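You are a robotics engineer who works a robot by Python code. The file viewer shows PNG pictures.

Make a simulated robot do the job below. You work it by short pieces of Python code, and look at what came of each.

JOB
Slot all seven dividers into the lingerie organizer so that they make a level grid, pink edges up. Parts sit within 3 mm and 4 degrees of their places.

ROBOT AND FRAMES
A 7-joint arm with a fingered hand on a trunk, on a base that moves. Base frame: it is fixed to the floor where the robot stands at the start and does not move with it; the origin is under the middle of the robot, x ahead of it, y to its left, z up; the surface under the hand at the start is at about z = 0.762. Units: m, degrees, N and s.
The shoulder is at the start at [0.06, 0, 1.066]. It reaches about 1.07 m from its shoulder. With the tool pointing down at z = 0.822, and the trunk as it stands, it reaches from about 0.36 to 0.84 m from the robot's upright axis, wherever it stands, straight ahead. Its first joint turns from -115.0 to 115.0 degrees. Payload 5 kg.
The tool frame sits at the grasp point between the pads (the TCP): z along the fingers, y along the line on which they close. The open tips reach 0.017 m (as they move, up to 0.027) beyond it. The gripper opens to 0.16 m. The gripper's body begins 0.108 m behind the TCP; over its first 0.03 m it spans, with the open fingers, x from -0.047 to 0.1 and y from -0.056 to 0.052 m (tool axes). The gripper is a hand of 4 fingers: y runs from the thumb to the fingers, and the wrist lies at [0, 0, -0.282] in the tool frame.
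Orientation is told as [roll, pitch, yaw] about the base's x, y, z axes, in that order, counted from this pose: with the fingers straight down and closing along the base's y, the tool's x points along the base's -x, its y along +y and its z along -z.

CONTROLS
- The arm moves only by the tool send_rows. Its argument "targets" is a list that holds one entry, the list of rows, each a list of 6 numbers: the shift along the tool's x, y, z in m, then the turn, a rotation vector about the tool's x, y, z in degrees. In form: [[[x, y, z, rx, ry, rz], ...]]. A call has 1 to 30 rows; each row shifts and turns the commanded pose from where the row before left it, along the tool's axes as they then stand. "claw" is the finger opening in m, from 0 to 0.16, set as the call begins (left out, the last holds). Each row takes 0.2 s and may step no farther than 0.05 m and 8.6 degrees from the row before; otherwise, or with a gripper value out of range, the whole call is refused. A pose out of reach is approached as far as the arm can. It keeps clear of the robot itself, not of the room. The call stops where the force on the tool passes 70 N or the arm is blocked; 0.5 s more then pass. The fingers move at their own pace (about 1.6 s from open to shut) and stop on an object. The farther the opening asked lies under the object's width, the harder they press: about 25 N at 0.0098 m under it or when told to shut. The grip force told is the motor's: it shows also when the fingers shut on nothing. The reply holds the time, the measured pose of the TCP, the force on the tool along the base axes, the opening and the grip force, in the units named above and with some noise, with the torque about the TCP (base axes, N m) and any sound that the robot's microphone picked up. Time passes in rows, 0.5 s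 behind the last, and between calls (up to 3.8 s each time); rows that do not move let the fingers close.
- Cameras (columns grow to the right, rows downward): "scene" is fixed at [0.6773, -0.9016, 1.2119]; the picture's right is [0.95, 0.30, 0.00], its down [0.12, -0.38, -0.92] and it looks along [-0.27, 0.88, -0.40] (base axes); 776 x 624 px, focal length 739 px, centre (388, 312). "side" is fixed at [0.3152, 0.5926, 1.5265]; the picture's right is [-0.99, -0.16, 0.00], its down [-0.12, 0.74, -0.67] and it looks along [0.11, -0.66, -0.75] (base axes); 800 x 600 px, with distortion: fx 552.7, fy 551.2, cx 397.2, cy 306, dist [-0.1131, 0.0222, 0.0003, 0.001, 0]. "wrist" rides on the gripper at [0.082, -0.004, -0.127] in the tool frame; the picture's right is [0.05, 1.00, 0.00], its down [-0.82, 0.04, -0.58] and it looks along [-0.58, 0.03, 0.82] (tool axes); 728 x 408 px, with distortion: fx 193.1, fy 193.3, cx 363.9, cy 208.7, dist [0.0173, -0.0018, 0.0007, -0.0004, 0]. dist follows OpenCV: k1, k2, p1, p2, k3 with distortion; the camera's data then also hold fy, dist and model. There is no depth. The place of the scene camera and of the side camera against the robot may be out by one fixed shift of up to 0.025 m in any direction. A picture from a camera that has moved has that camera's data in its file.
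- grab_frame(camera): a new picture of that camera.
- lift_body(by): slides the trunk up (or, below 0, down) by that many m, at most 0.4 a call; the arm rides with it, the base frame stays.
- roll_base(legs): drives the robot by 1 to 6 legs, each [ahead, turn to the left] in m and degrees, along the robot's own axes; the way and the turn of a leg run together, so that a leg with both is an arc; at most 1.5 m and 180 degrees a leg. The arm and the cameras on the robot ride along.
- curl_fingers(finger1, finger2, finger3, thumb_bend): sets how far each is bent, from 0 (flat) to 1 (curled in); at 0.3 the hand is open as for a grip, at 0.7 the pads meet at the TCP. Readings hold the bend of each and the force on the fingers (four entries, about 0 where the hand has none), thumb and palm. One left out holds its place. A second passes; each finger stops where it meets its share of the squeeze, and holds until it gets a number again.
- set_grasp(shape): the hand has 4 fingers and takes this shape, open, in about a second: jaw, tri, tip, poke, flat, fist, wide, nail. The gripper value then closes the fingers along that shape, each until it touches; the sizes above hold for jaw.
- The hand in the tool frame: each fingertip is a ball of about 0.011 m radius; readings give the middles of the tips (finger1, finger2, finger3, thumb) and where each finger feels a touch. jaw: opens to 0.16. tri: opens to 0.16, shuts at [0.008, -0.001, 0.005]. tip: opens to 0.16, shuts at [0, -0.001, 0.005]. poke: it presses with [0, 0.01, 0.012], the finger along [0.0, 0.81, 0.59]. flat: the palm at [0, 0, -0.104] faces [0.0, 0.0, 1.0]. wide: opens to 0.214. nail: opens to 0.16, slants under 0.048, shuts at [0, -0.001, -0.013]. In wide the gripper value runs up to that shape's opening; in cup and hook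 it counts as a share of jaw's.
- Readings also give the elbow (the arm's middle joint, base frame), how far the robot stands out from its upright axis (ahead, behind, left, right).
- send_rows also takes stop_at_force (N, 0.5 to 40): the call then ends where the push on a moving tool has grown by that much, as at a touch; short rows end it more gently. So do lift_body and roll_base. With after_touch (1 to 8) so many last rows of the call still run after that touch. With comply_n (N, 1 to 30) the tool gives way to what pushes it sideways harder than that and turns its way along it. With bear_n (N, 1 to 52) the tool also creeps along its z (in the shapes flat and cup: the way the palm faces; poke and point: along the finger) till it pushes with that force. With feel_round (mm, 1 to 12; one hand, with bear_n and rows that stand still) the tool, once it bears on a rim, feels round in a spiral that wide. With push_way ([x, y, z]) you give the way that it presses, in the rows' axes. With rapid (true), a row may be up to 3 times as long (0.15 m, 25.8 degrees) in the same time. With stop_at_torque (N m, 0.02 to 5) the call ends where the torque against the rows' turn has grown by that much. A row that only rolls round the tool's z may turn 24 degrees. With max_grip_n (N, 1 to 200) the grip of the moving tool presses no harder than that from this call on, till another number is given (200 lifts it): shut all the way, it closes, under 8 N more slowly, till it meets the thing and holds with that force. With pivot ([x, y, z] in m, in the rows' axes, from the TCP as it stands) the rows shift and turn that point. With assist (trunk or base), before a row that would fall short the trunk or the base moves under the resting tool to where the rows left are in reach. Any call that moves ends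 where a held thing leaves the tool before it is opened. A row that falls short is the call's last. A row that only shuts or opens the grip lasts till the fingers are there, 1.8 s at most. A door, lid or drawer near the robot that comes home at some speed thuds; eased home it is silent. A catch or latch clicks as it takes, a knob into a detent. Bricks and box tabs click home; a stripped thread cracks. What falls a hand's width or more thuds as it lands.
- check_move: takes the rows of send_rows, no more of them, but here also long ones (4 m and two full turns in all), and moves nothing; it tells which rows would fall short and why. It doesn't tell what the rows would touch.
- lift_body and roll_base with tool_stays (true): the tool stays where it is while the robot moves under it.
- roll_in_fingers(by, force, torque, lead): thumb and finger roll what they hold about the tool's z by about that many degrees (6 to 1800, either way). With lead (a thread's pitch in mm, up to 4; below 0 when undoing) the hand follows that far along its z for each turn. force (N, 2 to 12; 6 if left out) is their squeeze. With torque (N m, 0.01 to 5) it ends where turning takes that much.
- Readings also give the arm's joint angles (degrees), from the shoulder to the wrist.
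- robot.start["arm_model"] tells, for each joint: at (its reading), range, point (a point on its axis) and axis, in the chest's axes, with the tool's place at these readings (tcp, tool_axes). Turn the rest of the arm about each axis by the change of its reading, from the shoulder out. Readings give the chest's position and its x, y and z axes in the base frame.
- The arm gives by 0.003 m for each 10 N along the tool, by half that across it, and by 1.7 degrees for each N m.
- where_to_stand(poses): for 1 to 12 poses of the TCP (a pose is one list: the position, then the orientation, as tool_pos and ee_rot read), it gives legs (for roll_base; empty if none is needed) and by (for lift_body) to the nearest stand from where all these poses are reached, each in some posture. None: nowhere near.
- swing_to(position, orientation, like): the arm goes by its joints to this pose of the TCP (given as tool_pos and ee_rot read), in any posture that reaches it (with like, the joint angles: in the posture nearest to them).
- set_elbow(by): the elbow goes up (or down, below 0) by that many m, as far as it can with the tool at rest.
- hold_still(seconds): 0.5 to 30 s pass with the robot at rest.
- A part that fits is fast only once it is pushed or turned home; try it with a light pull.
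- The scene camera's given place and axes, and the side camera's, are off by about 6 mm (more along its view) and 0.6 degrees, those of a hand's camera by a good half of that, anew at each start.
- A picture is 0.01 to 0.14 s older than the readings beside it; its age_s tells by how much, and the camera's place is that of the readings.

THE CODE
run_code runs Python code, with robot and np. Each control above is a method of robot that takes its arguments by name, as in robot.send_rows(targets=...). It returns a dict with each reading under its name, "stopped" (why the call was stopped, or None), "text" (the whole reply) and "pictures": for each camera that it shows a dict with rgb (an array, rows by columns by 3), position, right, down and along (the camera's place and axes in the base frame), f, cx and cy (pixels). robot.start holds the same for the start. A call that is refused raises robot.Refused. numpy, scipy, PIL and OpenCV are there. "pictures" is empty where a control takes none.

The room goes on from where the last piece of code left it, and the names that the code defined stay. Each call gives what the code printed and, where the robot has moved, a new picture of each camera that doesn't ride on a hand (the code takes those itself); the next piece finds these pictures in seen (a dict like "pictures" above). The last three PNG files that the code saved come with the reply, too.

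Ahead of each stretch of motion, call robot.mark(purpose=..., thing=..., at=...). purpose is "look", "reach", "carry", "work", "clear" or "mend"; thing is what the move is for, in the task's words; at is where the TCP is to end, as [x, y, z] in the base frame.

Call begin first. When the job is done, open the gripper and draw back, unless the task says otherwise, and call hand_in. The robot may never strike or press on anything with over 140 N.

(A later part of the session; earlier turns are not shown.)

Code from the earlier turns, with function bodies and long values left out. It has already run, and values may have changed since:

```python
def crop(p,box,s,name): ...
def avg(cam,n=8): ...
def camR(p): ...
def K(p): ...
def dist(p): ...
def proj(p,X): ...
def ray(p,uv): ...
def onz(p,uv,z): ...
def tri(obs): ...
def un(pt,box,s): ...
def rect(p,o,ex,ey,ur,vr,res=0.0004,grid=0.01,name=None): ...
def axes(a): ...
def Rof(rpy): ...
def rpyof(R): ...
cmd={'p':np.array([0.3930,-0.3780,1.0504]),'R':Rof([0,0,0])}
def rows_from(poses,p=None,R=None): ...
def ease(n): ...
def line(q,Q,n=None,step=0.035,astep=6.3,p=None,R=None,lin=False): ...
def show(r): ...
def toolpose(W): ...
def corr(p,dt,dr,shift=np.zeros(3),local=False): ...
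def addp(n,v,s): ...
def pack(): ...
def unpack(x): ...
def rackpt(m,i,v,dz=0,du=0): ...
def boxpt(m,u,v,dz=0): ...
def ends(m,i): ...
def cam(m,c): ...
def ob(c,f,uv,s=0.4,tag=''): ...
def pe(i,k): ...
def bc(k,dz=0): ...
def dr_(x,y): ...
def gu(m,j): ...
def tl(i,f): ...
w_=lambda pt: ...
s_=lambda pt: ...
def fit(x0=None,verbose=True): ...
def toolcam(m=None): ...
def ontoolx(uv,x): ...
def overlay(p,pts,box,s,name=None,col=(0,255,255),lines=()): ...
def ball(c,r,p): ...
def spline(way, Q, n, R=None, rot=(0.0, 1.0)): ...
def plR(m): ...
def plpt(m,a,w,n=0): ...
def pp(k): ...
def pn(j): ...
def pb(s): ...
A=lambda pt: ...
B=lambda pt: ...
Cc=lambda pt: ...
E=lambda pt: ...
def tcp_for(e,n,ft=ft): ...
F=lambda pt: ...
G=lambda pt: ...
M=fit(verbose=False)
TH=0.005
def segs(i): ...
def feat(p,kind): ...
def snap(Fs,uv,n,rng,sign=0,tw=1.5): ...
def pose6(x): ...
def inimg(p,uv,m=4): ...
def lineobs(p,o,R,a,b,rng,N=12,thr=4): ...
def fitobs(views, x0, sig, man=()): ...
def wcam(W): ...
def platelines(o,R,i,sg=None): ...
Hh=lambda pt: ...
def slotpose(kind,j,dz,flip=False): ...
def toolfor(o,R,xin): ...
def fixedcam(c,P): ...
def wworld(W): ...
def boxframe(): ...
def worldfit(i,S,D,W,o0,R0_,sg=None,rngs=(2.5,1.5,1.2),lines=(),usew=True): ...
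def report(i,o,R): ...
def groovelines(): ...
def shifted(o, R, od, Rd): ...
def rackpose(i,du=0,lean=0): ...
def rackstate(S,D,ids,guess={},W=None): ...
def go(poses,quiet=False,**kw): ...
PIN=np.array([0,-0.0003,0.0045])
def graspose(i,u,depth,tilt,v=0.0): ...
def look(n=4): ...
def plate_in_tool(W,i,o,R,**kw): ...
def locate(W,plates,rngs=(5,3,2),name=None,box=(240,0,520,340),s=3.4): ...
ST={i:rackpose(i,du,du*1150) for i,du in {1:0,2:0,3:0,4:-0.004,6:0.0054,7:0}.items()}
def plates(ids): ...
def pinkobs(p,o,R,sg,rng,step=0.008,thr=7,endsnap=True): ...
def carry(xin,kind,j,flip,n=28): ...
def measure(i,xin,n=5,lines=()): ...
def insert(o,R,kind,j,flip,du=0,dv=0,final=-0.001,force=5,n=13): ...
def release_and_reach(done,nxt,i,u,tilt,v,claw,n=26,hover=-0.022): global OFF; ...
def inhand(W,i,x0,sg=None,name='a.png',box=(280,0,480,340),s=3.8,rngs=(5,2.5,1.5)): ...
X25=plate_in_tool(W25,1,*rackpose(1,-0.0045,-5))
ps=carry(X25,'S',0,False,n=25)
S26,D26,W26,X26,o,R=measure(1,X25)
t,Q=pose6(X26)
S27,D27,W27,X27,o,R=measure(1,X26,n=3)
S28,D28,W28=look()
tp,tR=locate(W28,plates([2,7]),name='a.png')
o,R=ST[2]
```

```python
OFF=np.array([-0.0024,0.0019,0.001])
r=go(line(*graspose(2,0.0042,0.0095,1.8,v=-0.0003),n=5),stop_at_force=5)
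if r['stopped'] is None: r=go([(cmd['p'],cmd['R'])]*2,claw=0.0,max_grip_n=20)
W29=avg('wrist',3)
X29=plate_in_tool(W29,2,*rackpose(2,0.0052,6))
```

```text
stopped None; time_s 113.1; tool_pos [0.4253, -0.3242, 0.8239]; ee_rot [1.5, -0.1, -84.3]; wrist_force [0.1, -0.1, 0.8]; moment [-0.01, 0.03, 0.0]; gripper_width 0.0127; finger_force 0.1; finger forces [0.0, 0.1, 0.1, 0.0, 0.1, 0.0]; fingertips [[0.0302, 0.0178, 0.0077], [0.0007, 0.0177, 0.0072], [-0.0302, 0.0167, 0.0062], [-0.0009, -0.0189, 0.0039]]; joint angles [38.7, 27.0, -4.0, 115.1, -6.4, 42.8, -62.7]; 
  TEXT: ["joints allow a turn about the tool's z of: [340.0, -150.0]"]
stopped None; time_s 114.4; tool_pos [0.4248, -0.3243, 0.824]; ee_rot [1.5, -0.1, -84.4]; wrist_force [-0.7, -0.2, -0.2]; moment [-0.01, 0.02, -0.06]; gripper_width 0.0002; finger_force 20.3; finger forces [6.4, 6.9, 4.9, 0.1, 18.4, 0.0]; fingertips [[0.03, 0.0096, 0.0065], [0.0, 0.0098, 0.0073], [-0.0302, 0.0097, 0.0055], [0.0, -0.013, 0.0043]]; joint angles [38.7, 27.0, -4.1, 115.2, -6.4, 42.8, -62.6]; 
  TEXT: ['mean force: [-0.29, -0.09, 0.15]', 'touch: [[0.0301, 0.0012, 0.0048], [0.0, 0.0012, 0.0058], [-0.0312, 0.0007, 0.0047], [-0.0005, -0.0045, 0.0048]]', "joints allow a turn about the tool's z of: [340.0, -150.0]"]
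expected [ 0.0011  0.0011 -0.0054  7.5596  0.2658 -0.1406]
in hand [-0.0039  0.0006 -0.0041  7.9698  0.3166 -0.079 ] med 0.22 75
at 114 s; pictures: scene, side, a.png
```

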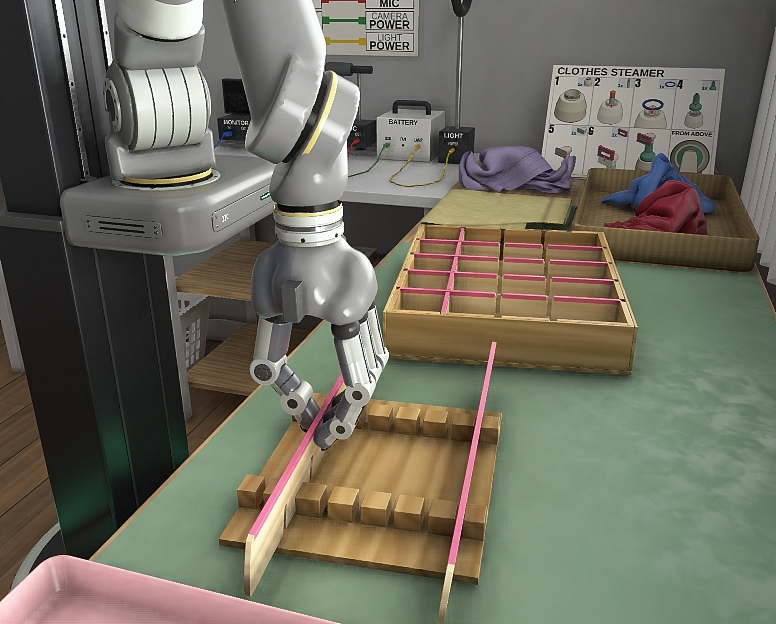

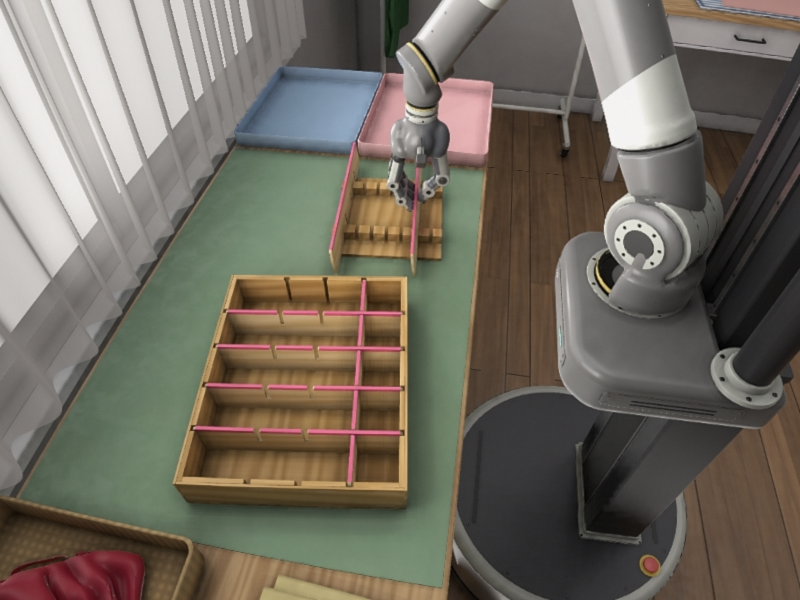

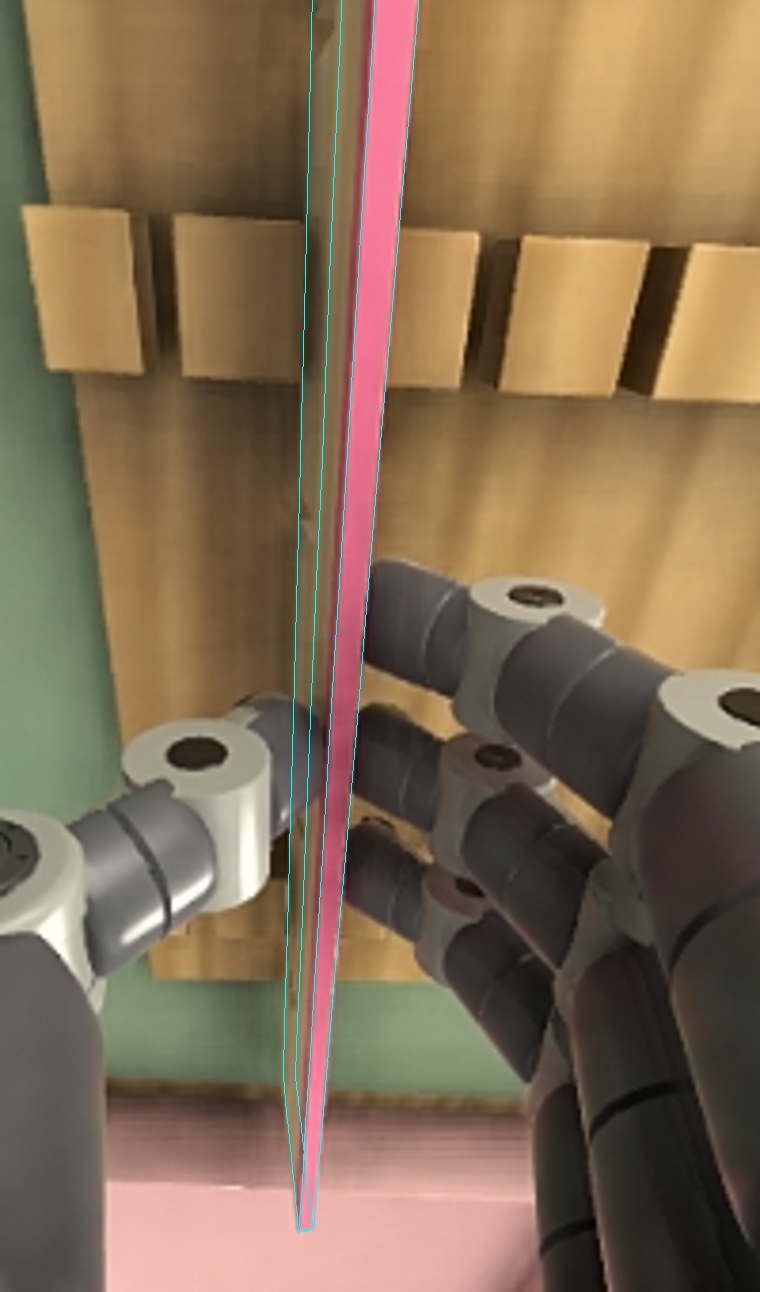

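```python
X29[0]=0.0003;X29[2]=-0.005;X29[4]=-0.2
OFFB=np.array([-0.0018,0.0015,0.0015])
ps=carry(X29,'L',1,False,n=24)
robot.mark(purpose='carry',thing='first long divider with bottom notches',at=[float(v) for v in ps[-1][0]-[0,0,0.05]])
r=go(ps)
def measureL(i,xin,n=5):
    S,D,W=look(n);x=inhand(W,i,xin,name=None);x[[0,2,4]]=np.array(xin)[[0,2,4]]
    tp,tR=toolpose(W);t,Q=pose6(x);o,R=tp+tR@t,tR@Q;print('by wrist');report(i,o,R)
    o,R=worldfit(i,S,D,W,o,R,rngs=(3,2,1.2));report(i,o,R);return S,D,W,x,o,R
S30,D30,W30,X30,o,R=measureL(2,X29)
def notchlines(o,R): return [(o+R@[a+s*0.003,y,0.03],o+R@[a+s*0.003,y,0.06]) for a in(-0.111,-0.037,0.037,0.111) for s in(-1,1) for y in(-TH/2,)]
overlay(fixedcam('S',S30),[],(450,170,570,340),7,'a.png',lines=platelines(o,R,2)+groovelines())
overlay(fixedcam('D',D30),[],(240,360,380,510),8,'b.png',lines=platelines(o,R,2)+groovelines()+notchlines(o,R))
overlay(wworld(W30),[],(280,0,460,340),4,'c.png',lines=notchlines(o,R))
```

```text
low end over rim (mm): [-51, -39, -25, -7, 13, 30, 33, 33, 33, 33, 33, 33, 33, 33, 33, 33, 33, 33, 33, 32, 27, 21, 16, 13]
side way (mm): [0, 0, 0, 0, 1, 15, 41, 69, 99] turn [0, 0, 0, 0, 0, 0, 0, 0, 1]
every row is in reach [  7.9697   0.2048 -81.4397]
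stopped None; time_s 119.6; tool_pos [0.5223, 0.1352, 0.8962]; ee_rot [7.8, 0.1, -81.6]; wrist_force [0.9, 0.3, -0.9]; moment [0.0, 0.01, -0.01]; gripper_width 0.0002; finger_force 19.5; finger forces [6.4, 6.8, 6.1, 0.1, 19.4, 0.1]; fingertips [[0.03, 0.0096, 0.0065], [0.0, 0.0098, 0.0073], [-0.0301, 0.0095, 0.0058], [0.0, -0.013, 0.0043]]; joint angles [-5.5, 15.5, 12.8, 120.4, -18.8, 43.1, 3.7]; 
  TEXT: ['touch: [[0.0305, 0.0015, 0.0062], [0.0007, 0.001, 0.0056], [-0.0299, 0.0004, 0.0046], [-0.0004, -0.0044, 0.0046]]', "joints allow a turn about the tool's z of: [280.0, -200.0]"]
in hand [-0.0045  0.0004 -0.0039  7.334  -0.1877 -0.4888] med 0.19 73
by wrist
top [array([ -11. , -186.6,   72.3]), array([-12.2,  -1.1,  71.3]), array([-13.4, 184.4,  70.4])]
bot [array([ -10.6, -186.9,   12.3]), array([-11.8,  -1.4,  11.3]), array([-13. , 184.1,  10.4])]
world fit [ 0.0012 -0.0001 -0.0013 -0.0627  0.0197  0.042  -0.0002 -0.0006 -0.0001] [46, 26, 73] med 0.29
top [array([ -11.2, -185.4,   73.5]), array([-12.3,   0.1,  72.6]), array([-13.3, 185.6,  71.7])]
bot [array([ -10.7, -185.7,   13.5]), array([-11.8,  -0.2,  12.6]), array([-12.9, 185.3,  11.7])]
at 120 s; pictures: scene, side, a.png, b.png, c.png
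```

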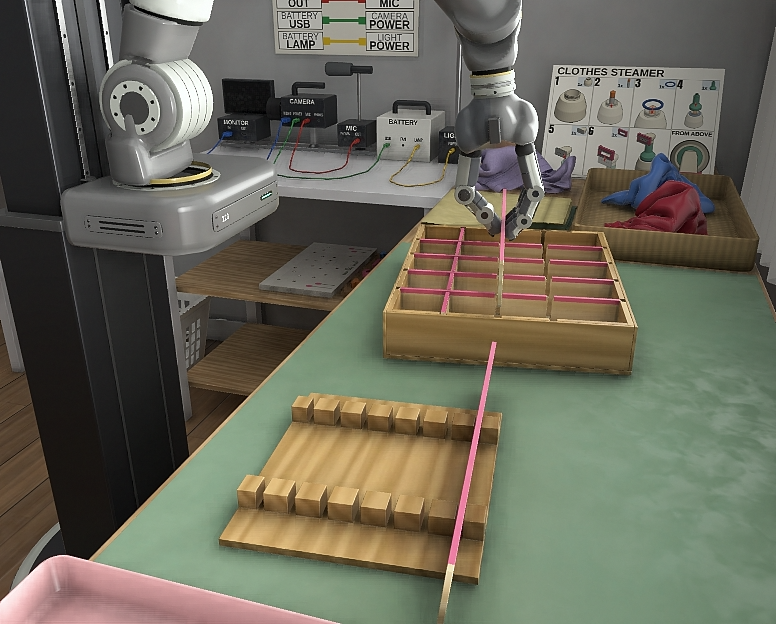

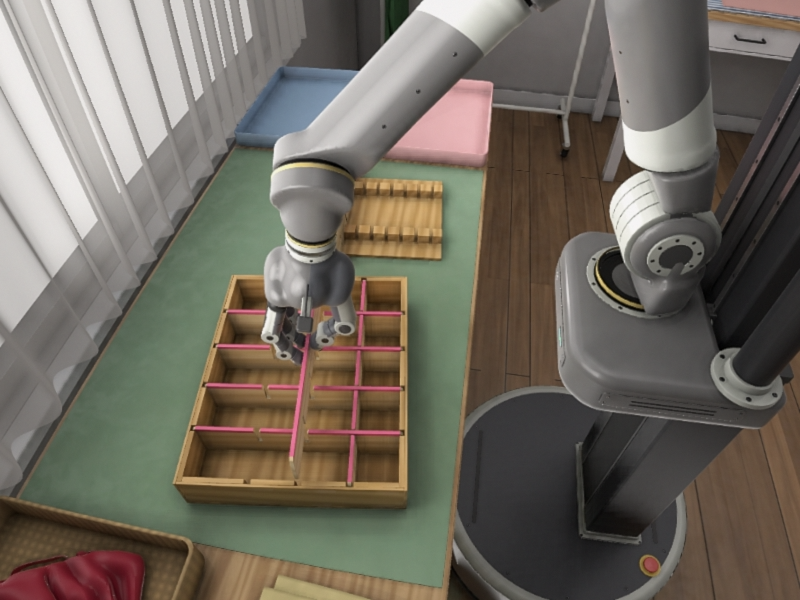

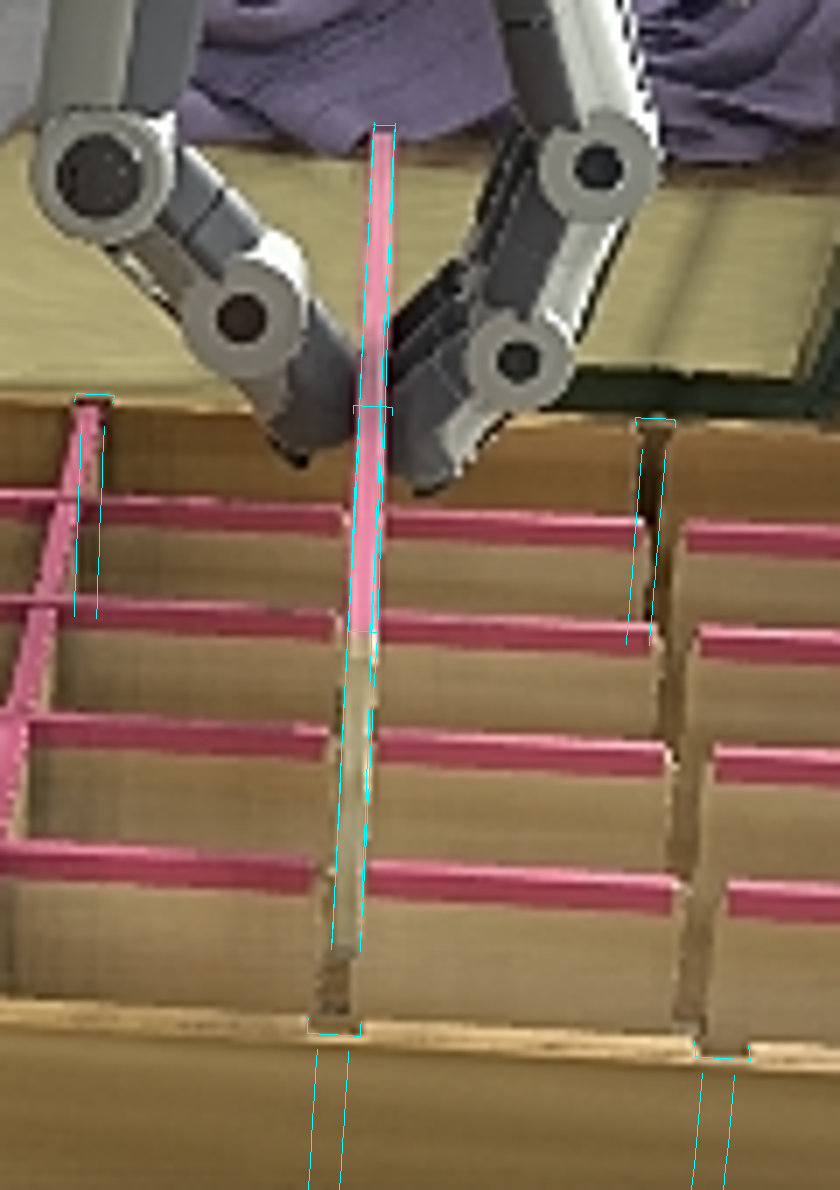

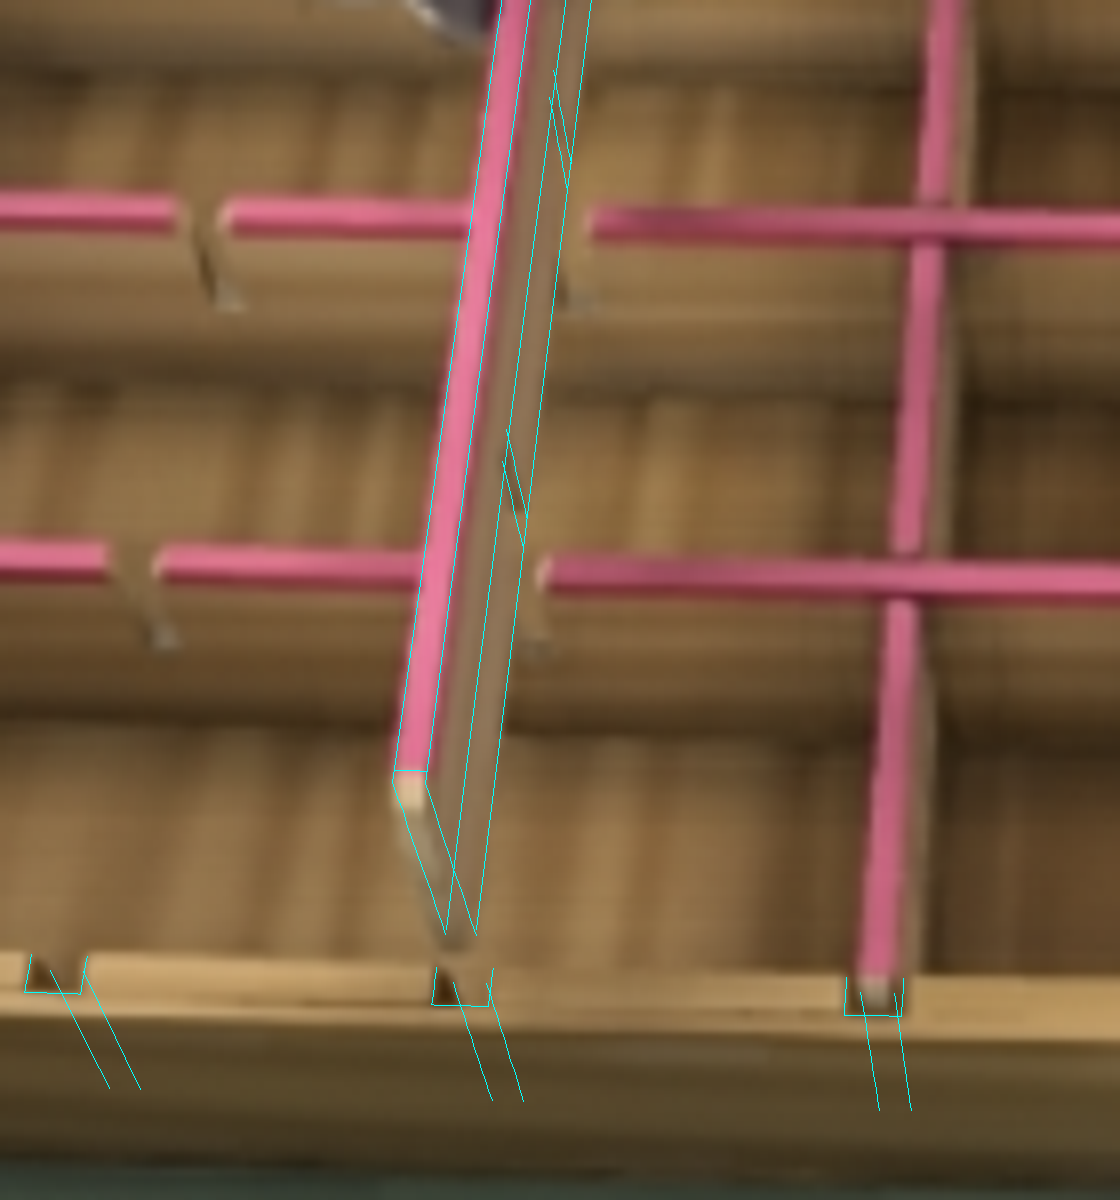

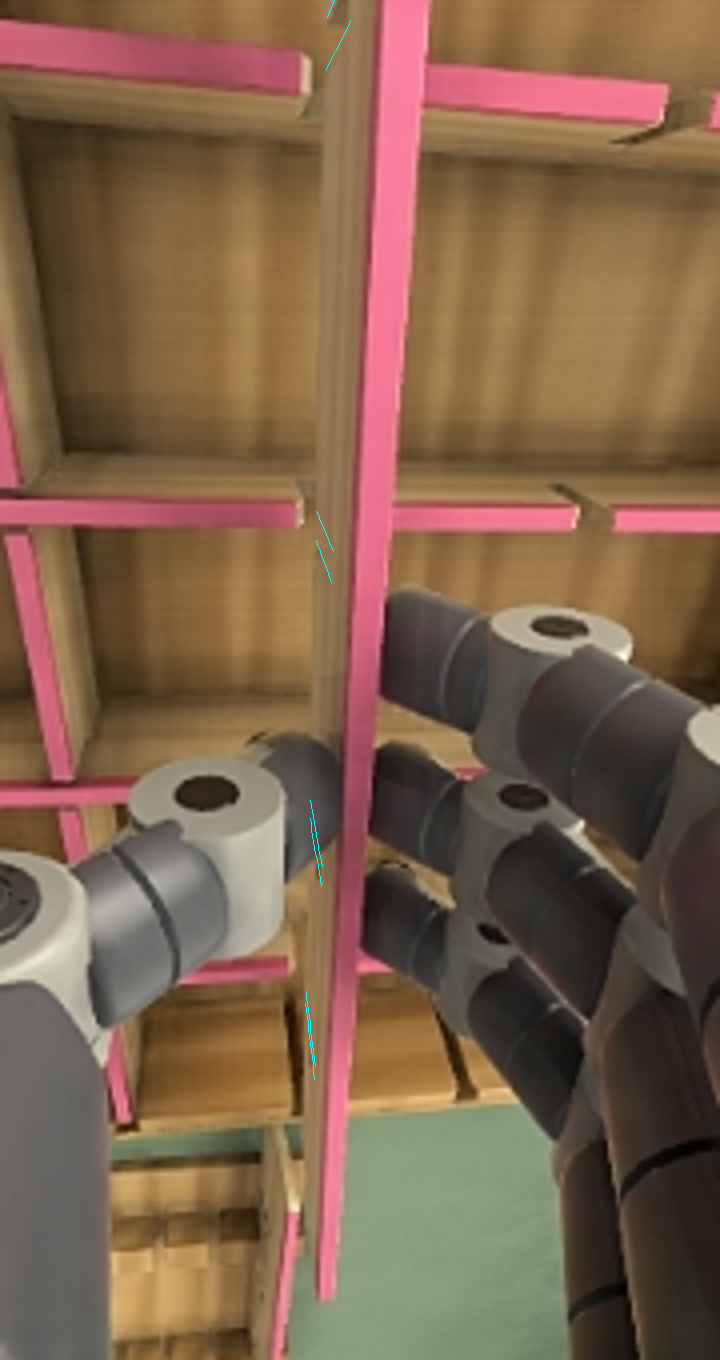

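```python
r=insert(o,R,'L',1,False,du=-0.0003,dv=-0.0004,final=0.024,force=4,n=9)
S31,D31,W31,X31,o,R=measureL(2,X30,n=3)
crop(S31,(430,190,590,345),7,'a.png');crop(D31,(200,260,420,510),4.6,'b.png');crop(W31,(240,0,520,340),3.4,'c.png')
```

```text
stopped None; time_s 122.3; tool_pos [0.5205, 0.1336, 0.8477]; ee_rot [7.5, 0.6, -81.6]; wrist_force [0.4, -0.2, -0.9]; moment [0.0, -0.02, -0.07]; gripper_width 0.0002; finger_force 20.1; finger forces [7.5, 7.0, 5.9, 0.0, 19.6, 0.0]; fingertips [[0.03, 0.0096, 0.0065], [0.0, 0.0098, 0.0073], [-0.0301, 0.0095, 0.0058], [0.0, -0.013, 0.0043]]; joint angles [-6.2, 20.8, 11.6, 122.0, -18.3, 35.2, 7.2]; 
  TEXT: ['touch: [[0.0308, 0.0009, 0.0075], [-0.0001, 0.0017, 0.0062], [-0.0299, 0.0015, 0.005], [-0.0001, -0.0041, 0.005]]', "joints allow a turn about the tool's z of: [270.0, -210.0]"]
in hand [-0.0047  0.0004 -0.0039  6.825  -0.1825 -0.3851] med 0.23 75
by wrist
top [array([ -11.5, -187.3,   21.7]), array([-12.2,  -1.8,  22.7]), array([-12.8, 183.7,  23.7])]
bot [array([ -10.7, -187. ,  -38.3]), array([-11.4,  -1.5, -37.3]), array([-12.1, 184. , -36.3])]
world fit [ 0.0011  0.0001 -0.0007  0.2648 -0.2629  0.1061 -0.0002 -0.0004 -0.0002] [48, 26, 72] med 0.37
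top [array([ -11.8, -186.2,   23.3]), array([-12.1,  -0.7,  23.4]), array([-12.4, 184.8,  23.5])]
bot [array([ -11.3, -186.2,  -36.7]), array([-11.6,  -0.7, -36.6]), array([-11.9, 184.9, -36.5])]
at 122 s; pictures: scene, side, a.png, b.png, c.png
```

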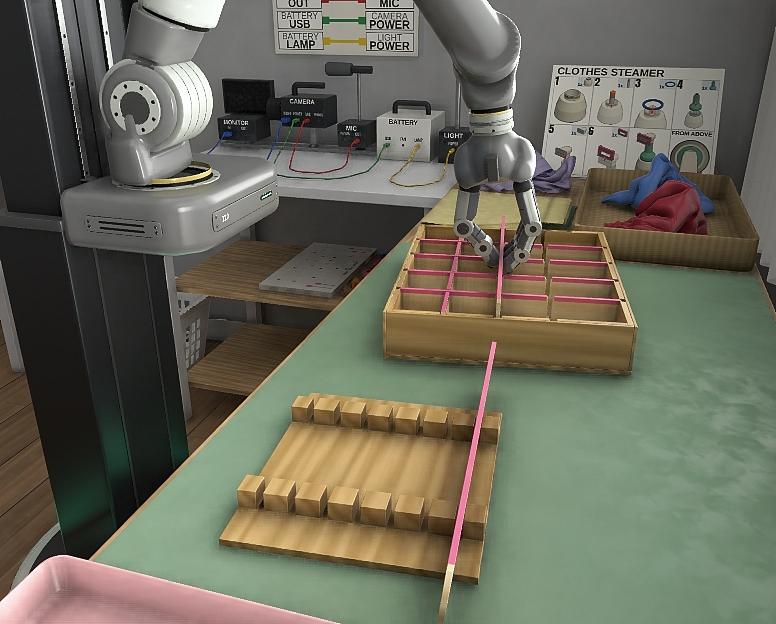

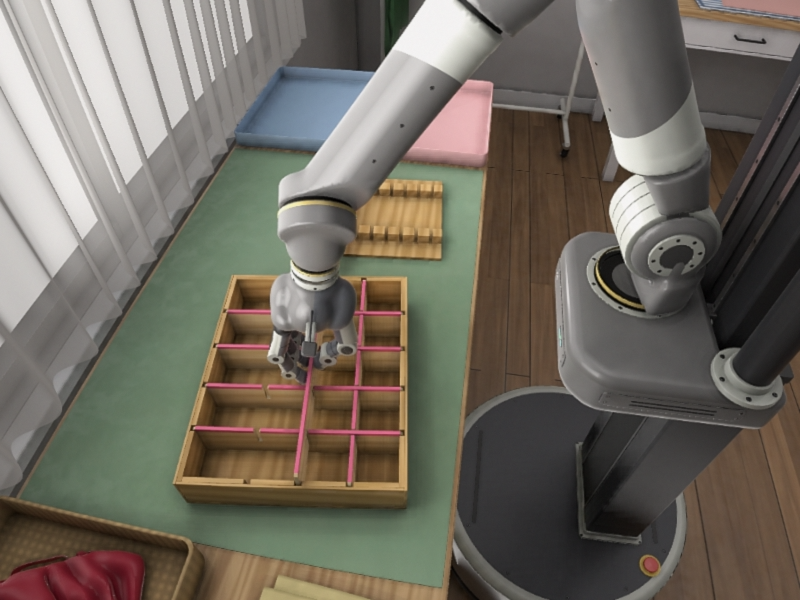

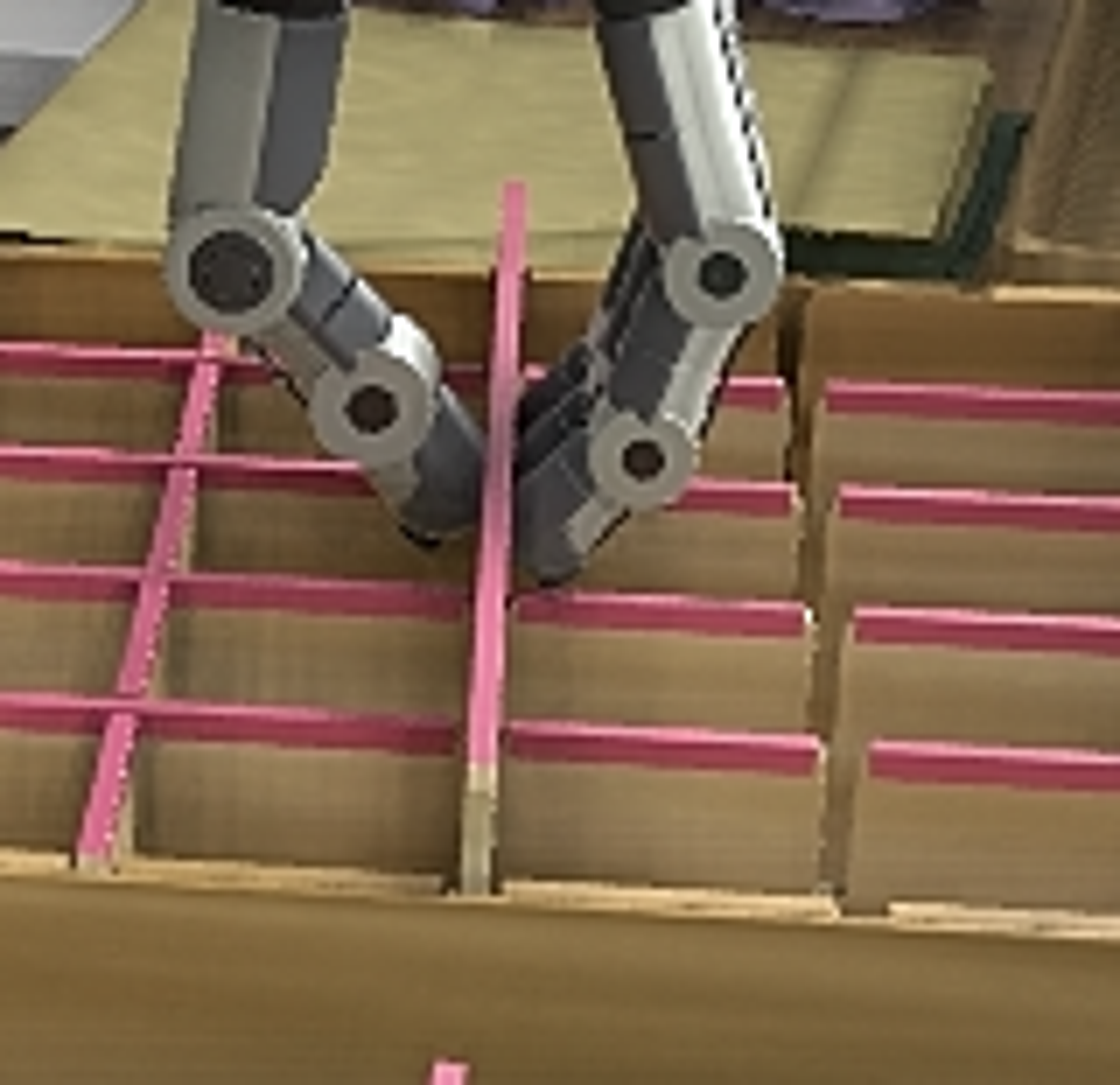

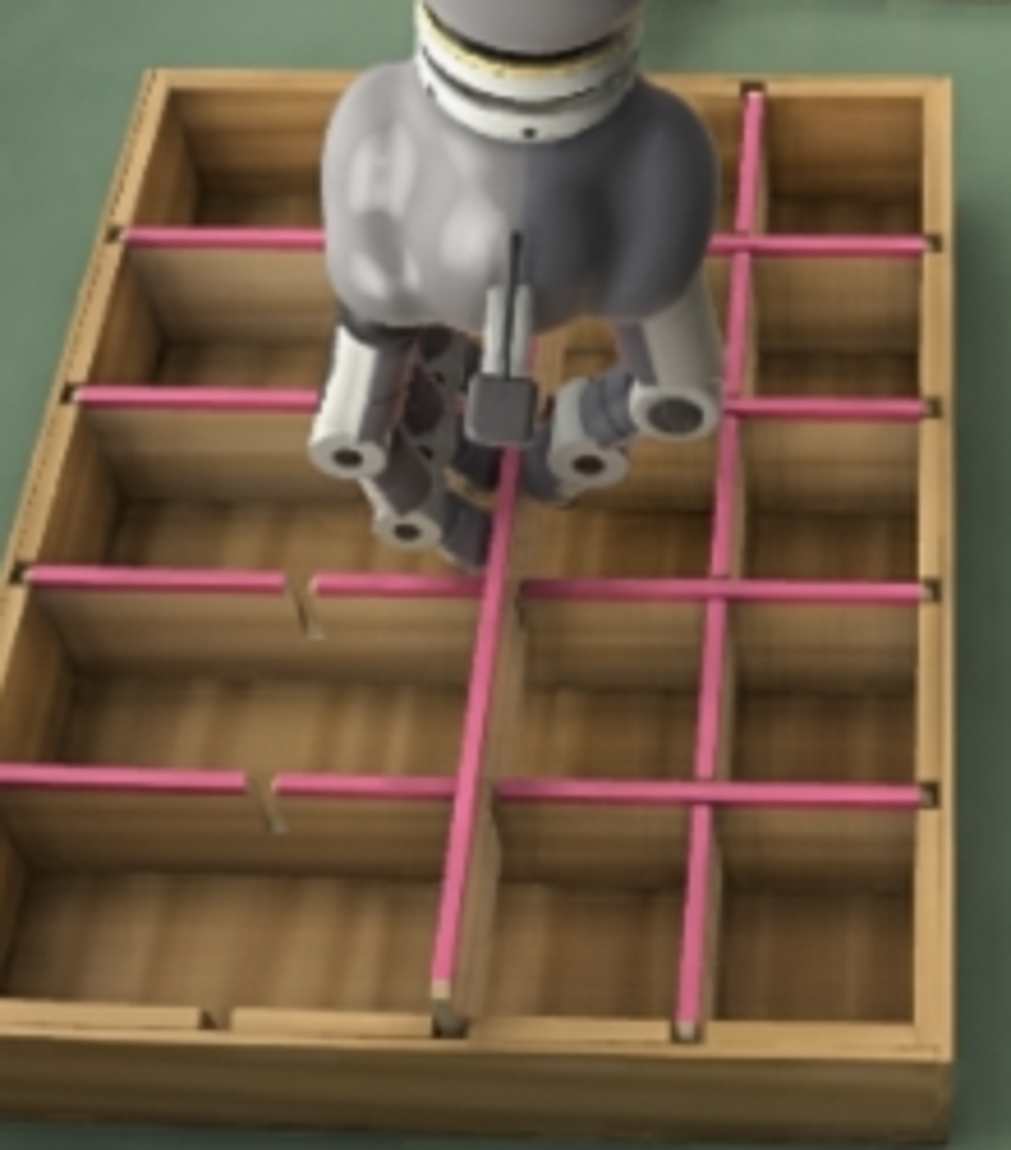

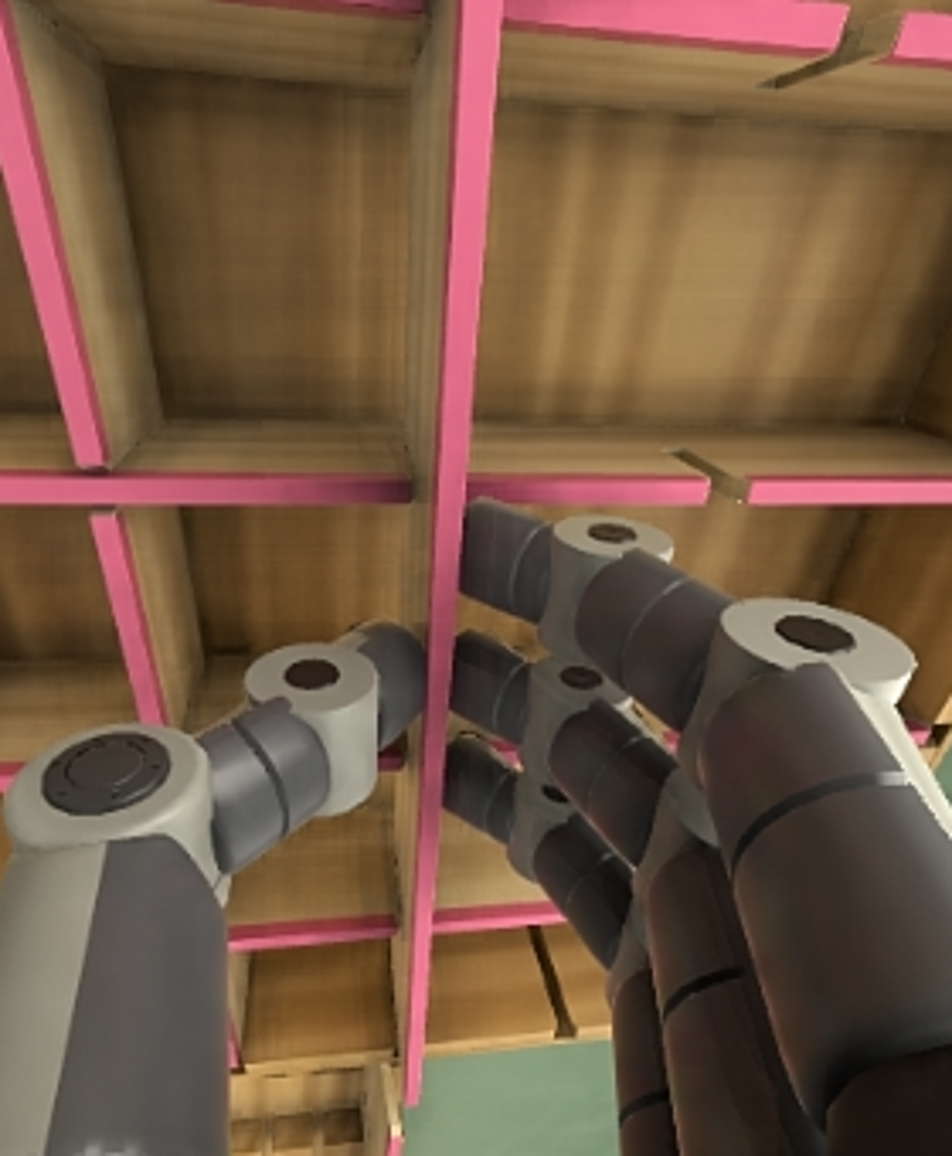

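```python
robot.mark(purpose='clear',thing='first long divider with bottom notches',at=[float(v) for v in cmd['p']+[0,0,0.004]])
r=go([(cmd['p'].copy(),cmd['R'].copy()),(cmd['p']+[0,0,0.004],cmd['R'].copy())],claw=0.014)
S32,D32,W32=look(4)
crop(S32,(430,190,590,345),7,'a.png');crop(D32,(200,260,420,510),4.6,'b.png');crop(W32,(240,0,520,340),3.4,'c.png')
```

```text
stopped None; time_s 123.8; tool_pos [0.5211, 0.1342, 0.8515]; ee_rot [7.6, 0.7, -81.5]; wrist_force [-0.1, 0.6, -0.4]; moment [-0.01, -0.01, -0.01]; gripper_width 0.0143; finger_force 0.1; finger forces [0.0, 0.0, 0.0, 0.0, 0.1, 0.0]; fingertips [[0.0302, 0.0176, 0.0052], [0.0005, 0.0172, 0.006], [-0.0301, 0.0174, 0.006], [-0.0004, -0.02, 0.0042]]; joint angles [-6.1, 20.4, 11.8, 122.0, -18.2, 35.6, 6.8]; 
  TEXT: ["joints allow a turn about the tool's z of: [270.0, -210.0]"]
at 124 s; pictures: scene, side, a.png, b.png, c.png
```

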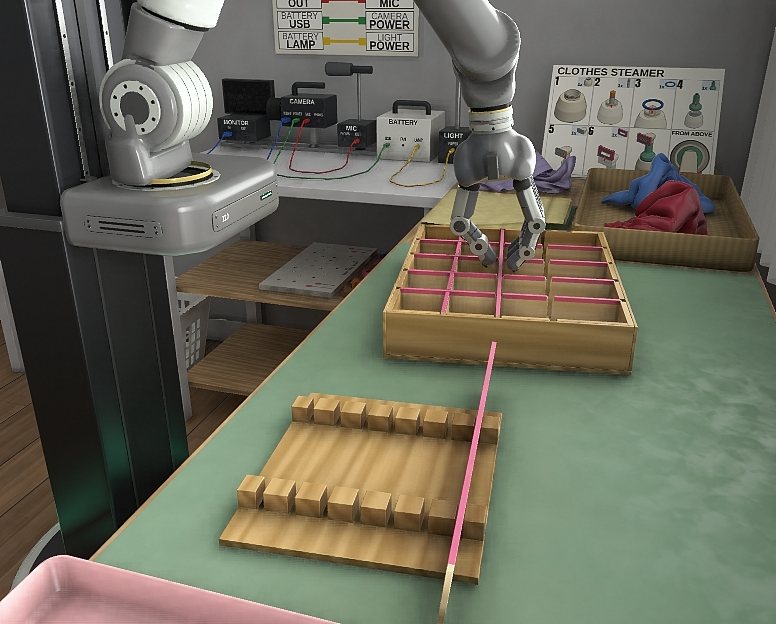

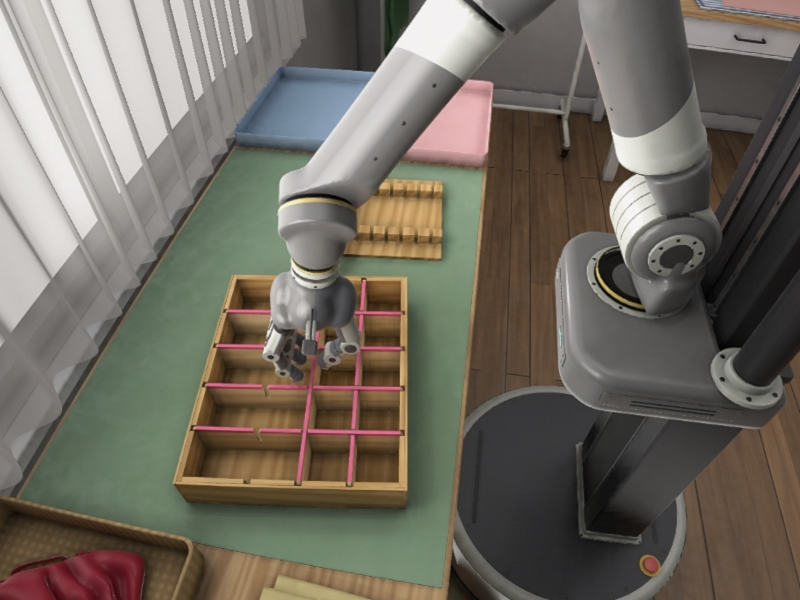

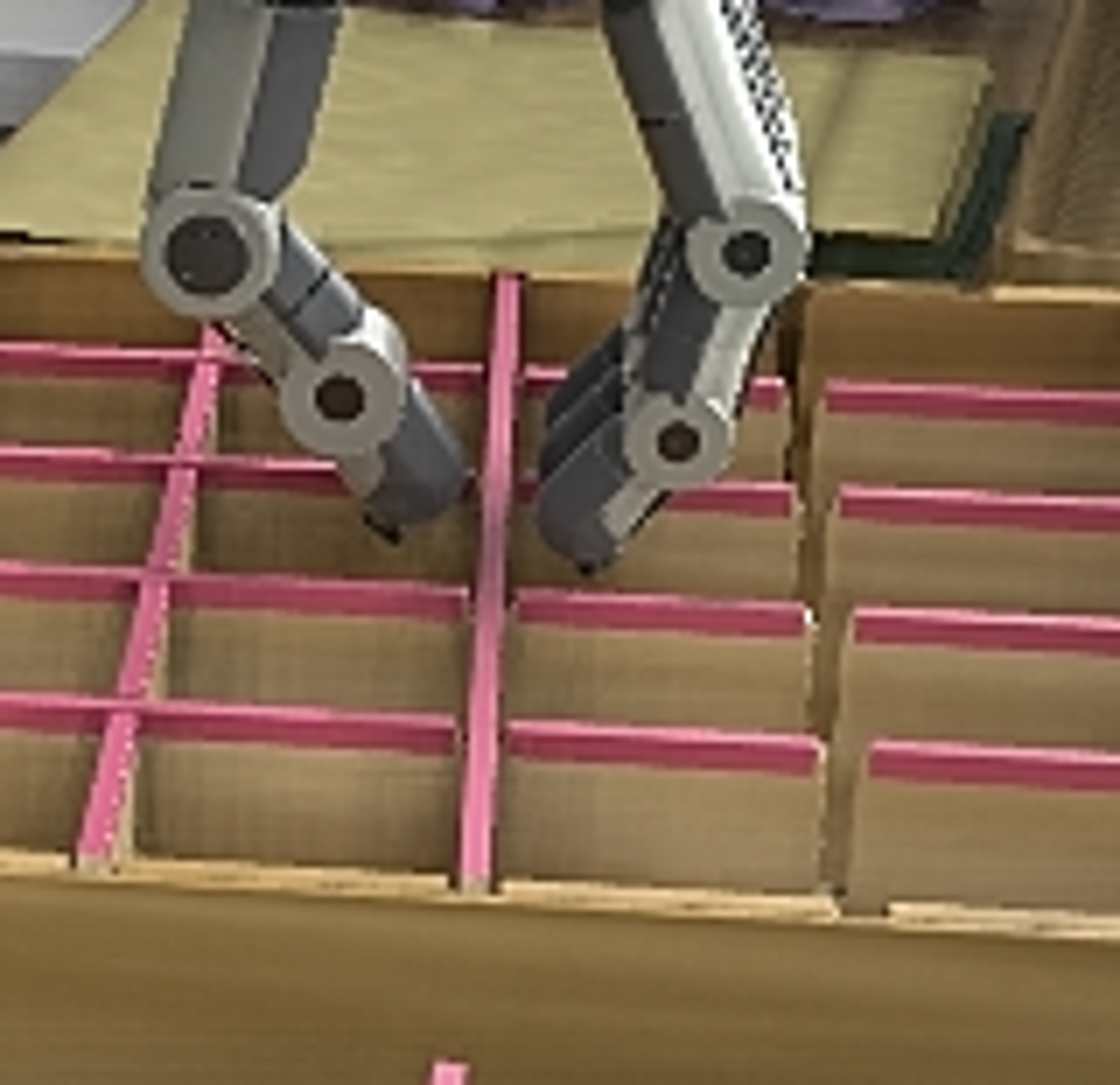

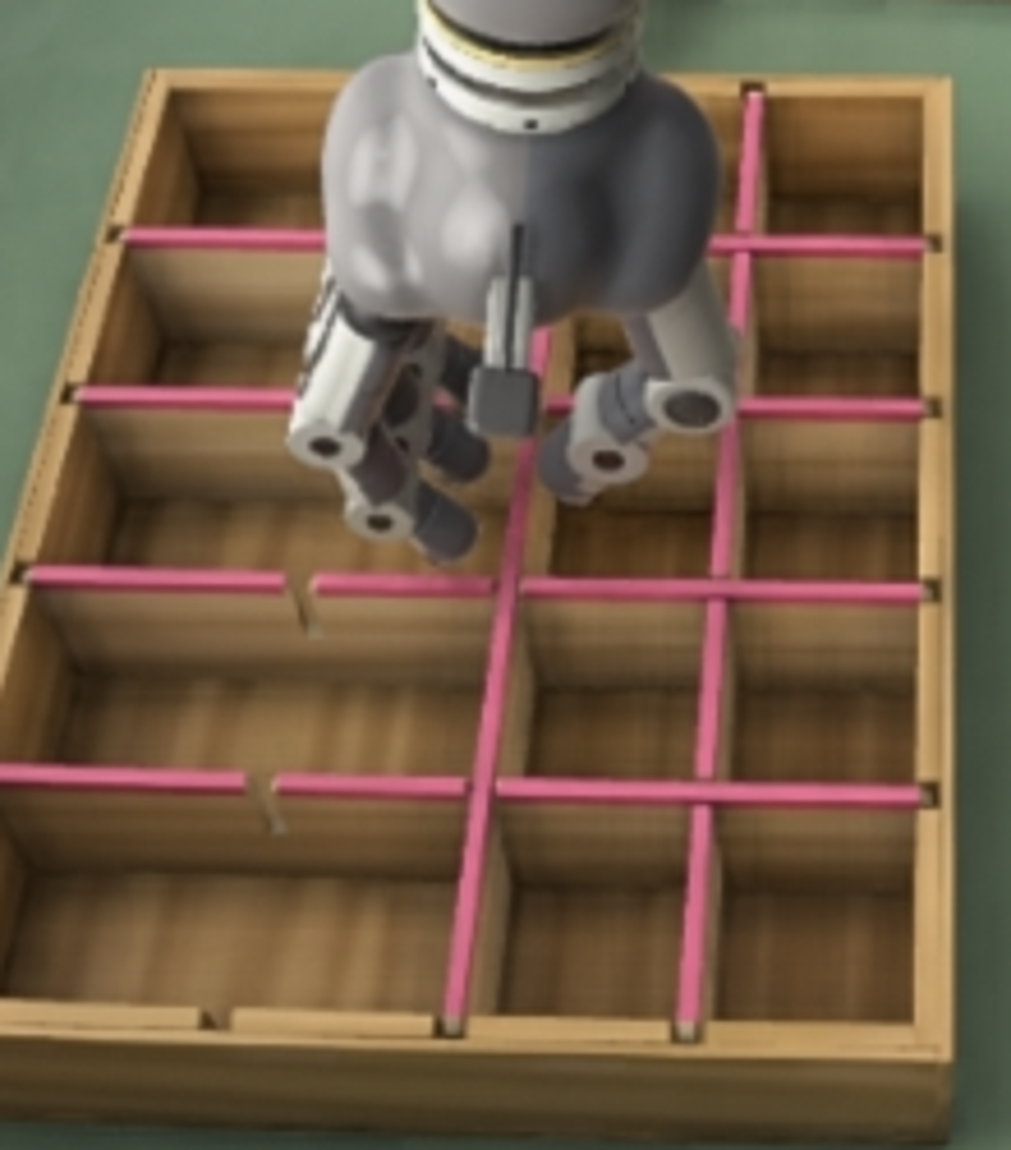

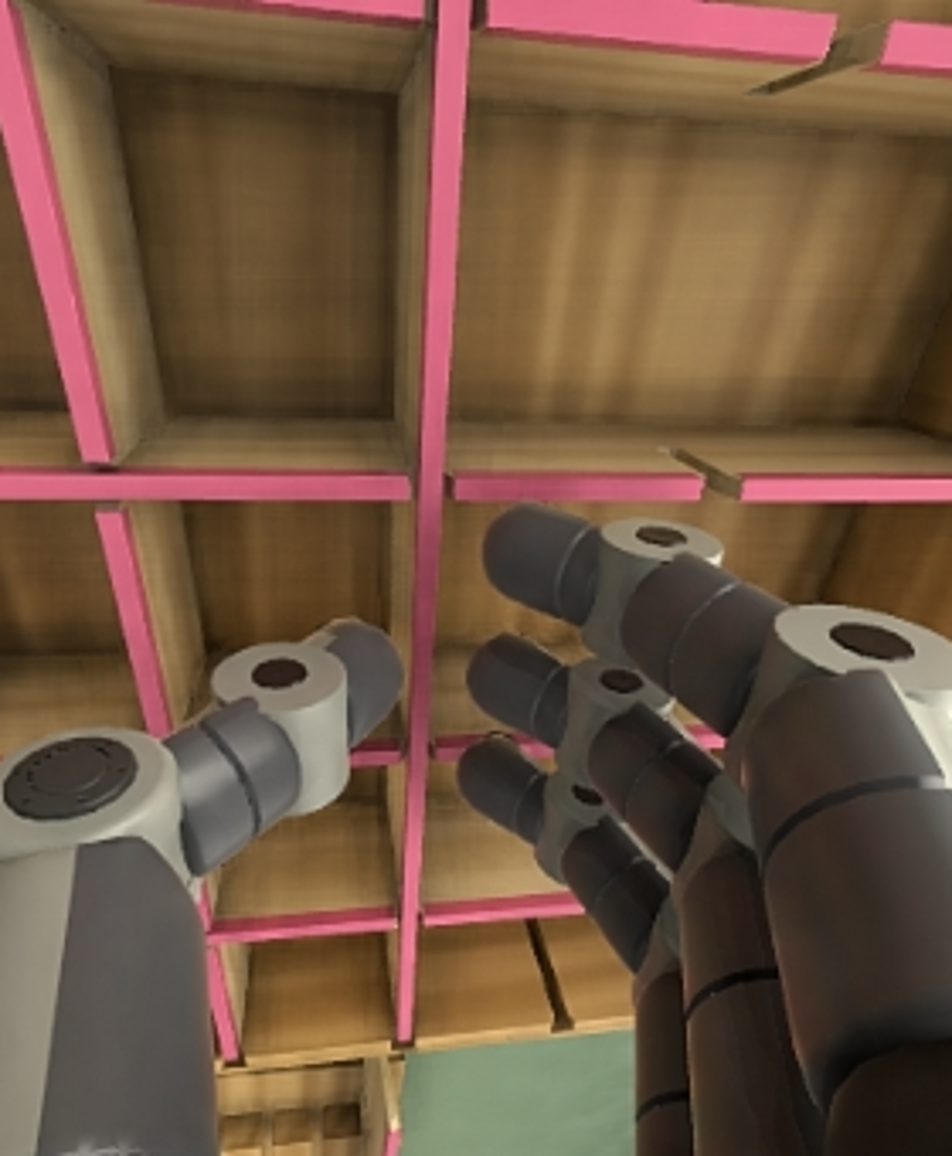

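```python
o,R=worldfit(2,S32,D32,None,*slotpose('L',1,0),usew=False);report(2,o,R)
assert abs(o[2]-M['box'][3])<0.0015
OFF=np.array([-0.0022,0.0008,0.0006])
hp,hR=graspose(7,0.0045,-0.022,1.8,v=-0.0005);p0=cmd['p'].copy();d=(hp-p0)*[1,1,0];d/=np.linalg.norm(d)
ps=spline([p0+d*0.02+[0,0,0.034],[hp[0]-d[0]*0.03,hp[1]-d[1]*0.03,0.885],hp],hR,19,rot=(0.1,0.9))
print(robot.check_move(targets=[rows_from(ps)])['text'].split('\n')[0])
robot.mark(purpose='reach',thing='last long divider',at=[float(hp[0]),float(hp[1]),0.825])
r=go(ps)
S33,D33,W33=look()
ST[7]=rackpose(7,0.0052,5.9)
tp,tR=locate(W33,plates([7]),name='a.png')
o,R=rackpose(7);print('pinch in rack',R.T@(tp+tR@PIN-o))
```

```text
world fit [ 0.0001 -0.0004 -0.0007 -1.7836  0.0202 -0.0285  0.      0.      0.    ] [53, 35] med 0.25
top [array([ -12.3, -185.4,    0.6]), array([-12.4,   0.1,   0.7]), array([-12.5, 185.6,   0.7])]
bot [array([ -10.4, -185.4,  -59.4]), array([-10.5,   0.1, -59.3]), array([-10.6, 185.6, -59.2])]
every row is in reach
stopped None; time_s 128.0; tool_pos [0.5767, -0.3113, 0.8582]; ee_rot [1.7, -0.1, -84.1]; wrist_force [0.4, -0.4, -1.3]; moment [0.03, 0.06, -0.03]; gripper_width 0.0143; finger_force 0.1; finger forces [0.0, 0.1, 0.0, 0.1, 0.1, 0.0]; fingertips [[0.0302, 0.0176, 0.0052], [0.0005, 0.0172, 0.006], [-0.0301, 0.0174, 0.006], [-0.0004, -0.02, 0.0042]]; joint angles [35.0, 36.8, 4.7, 91.8, -18.1, 58.6, -51.3]; 
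  TEXT: ["joints allow a turn about the tool's z of: [320.0, -140.0]"]
locate [ 0.0014  0.0008 -0.0001  0.0086  0.043   0.0165] 68 ends 1 med 0.14 cmd-tool [-0.0029  0.0022  0.0002] [-0.0189  0.1057  0.3124]
pinch in rack [-0.002   0.005  -0.0224]
at 128 s; pictures: scene, side, a.png
```

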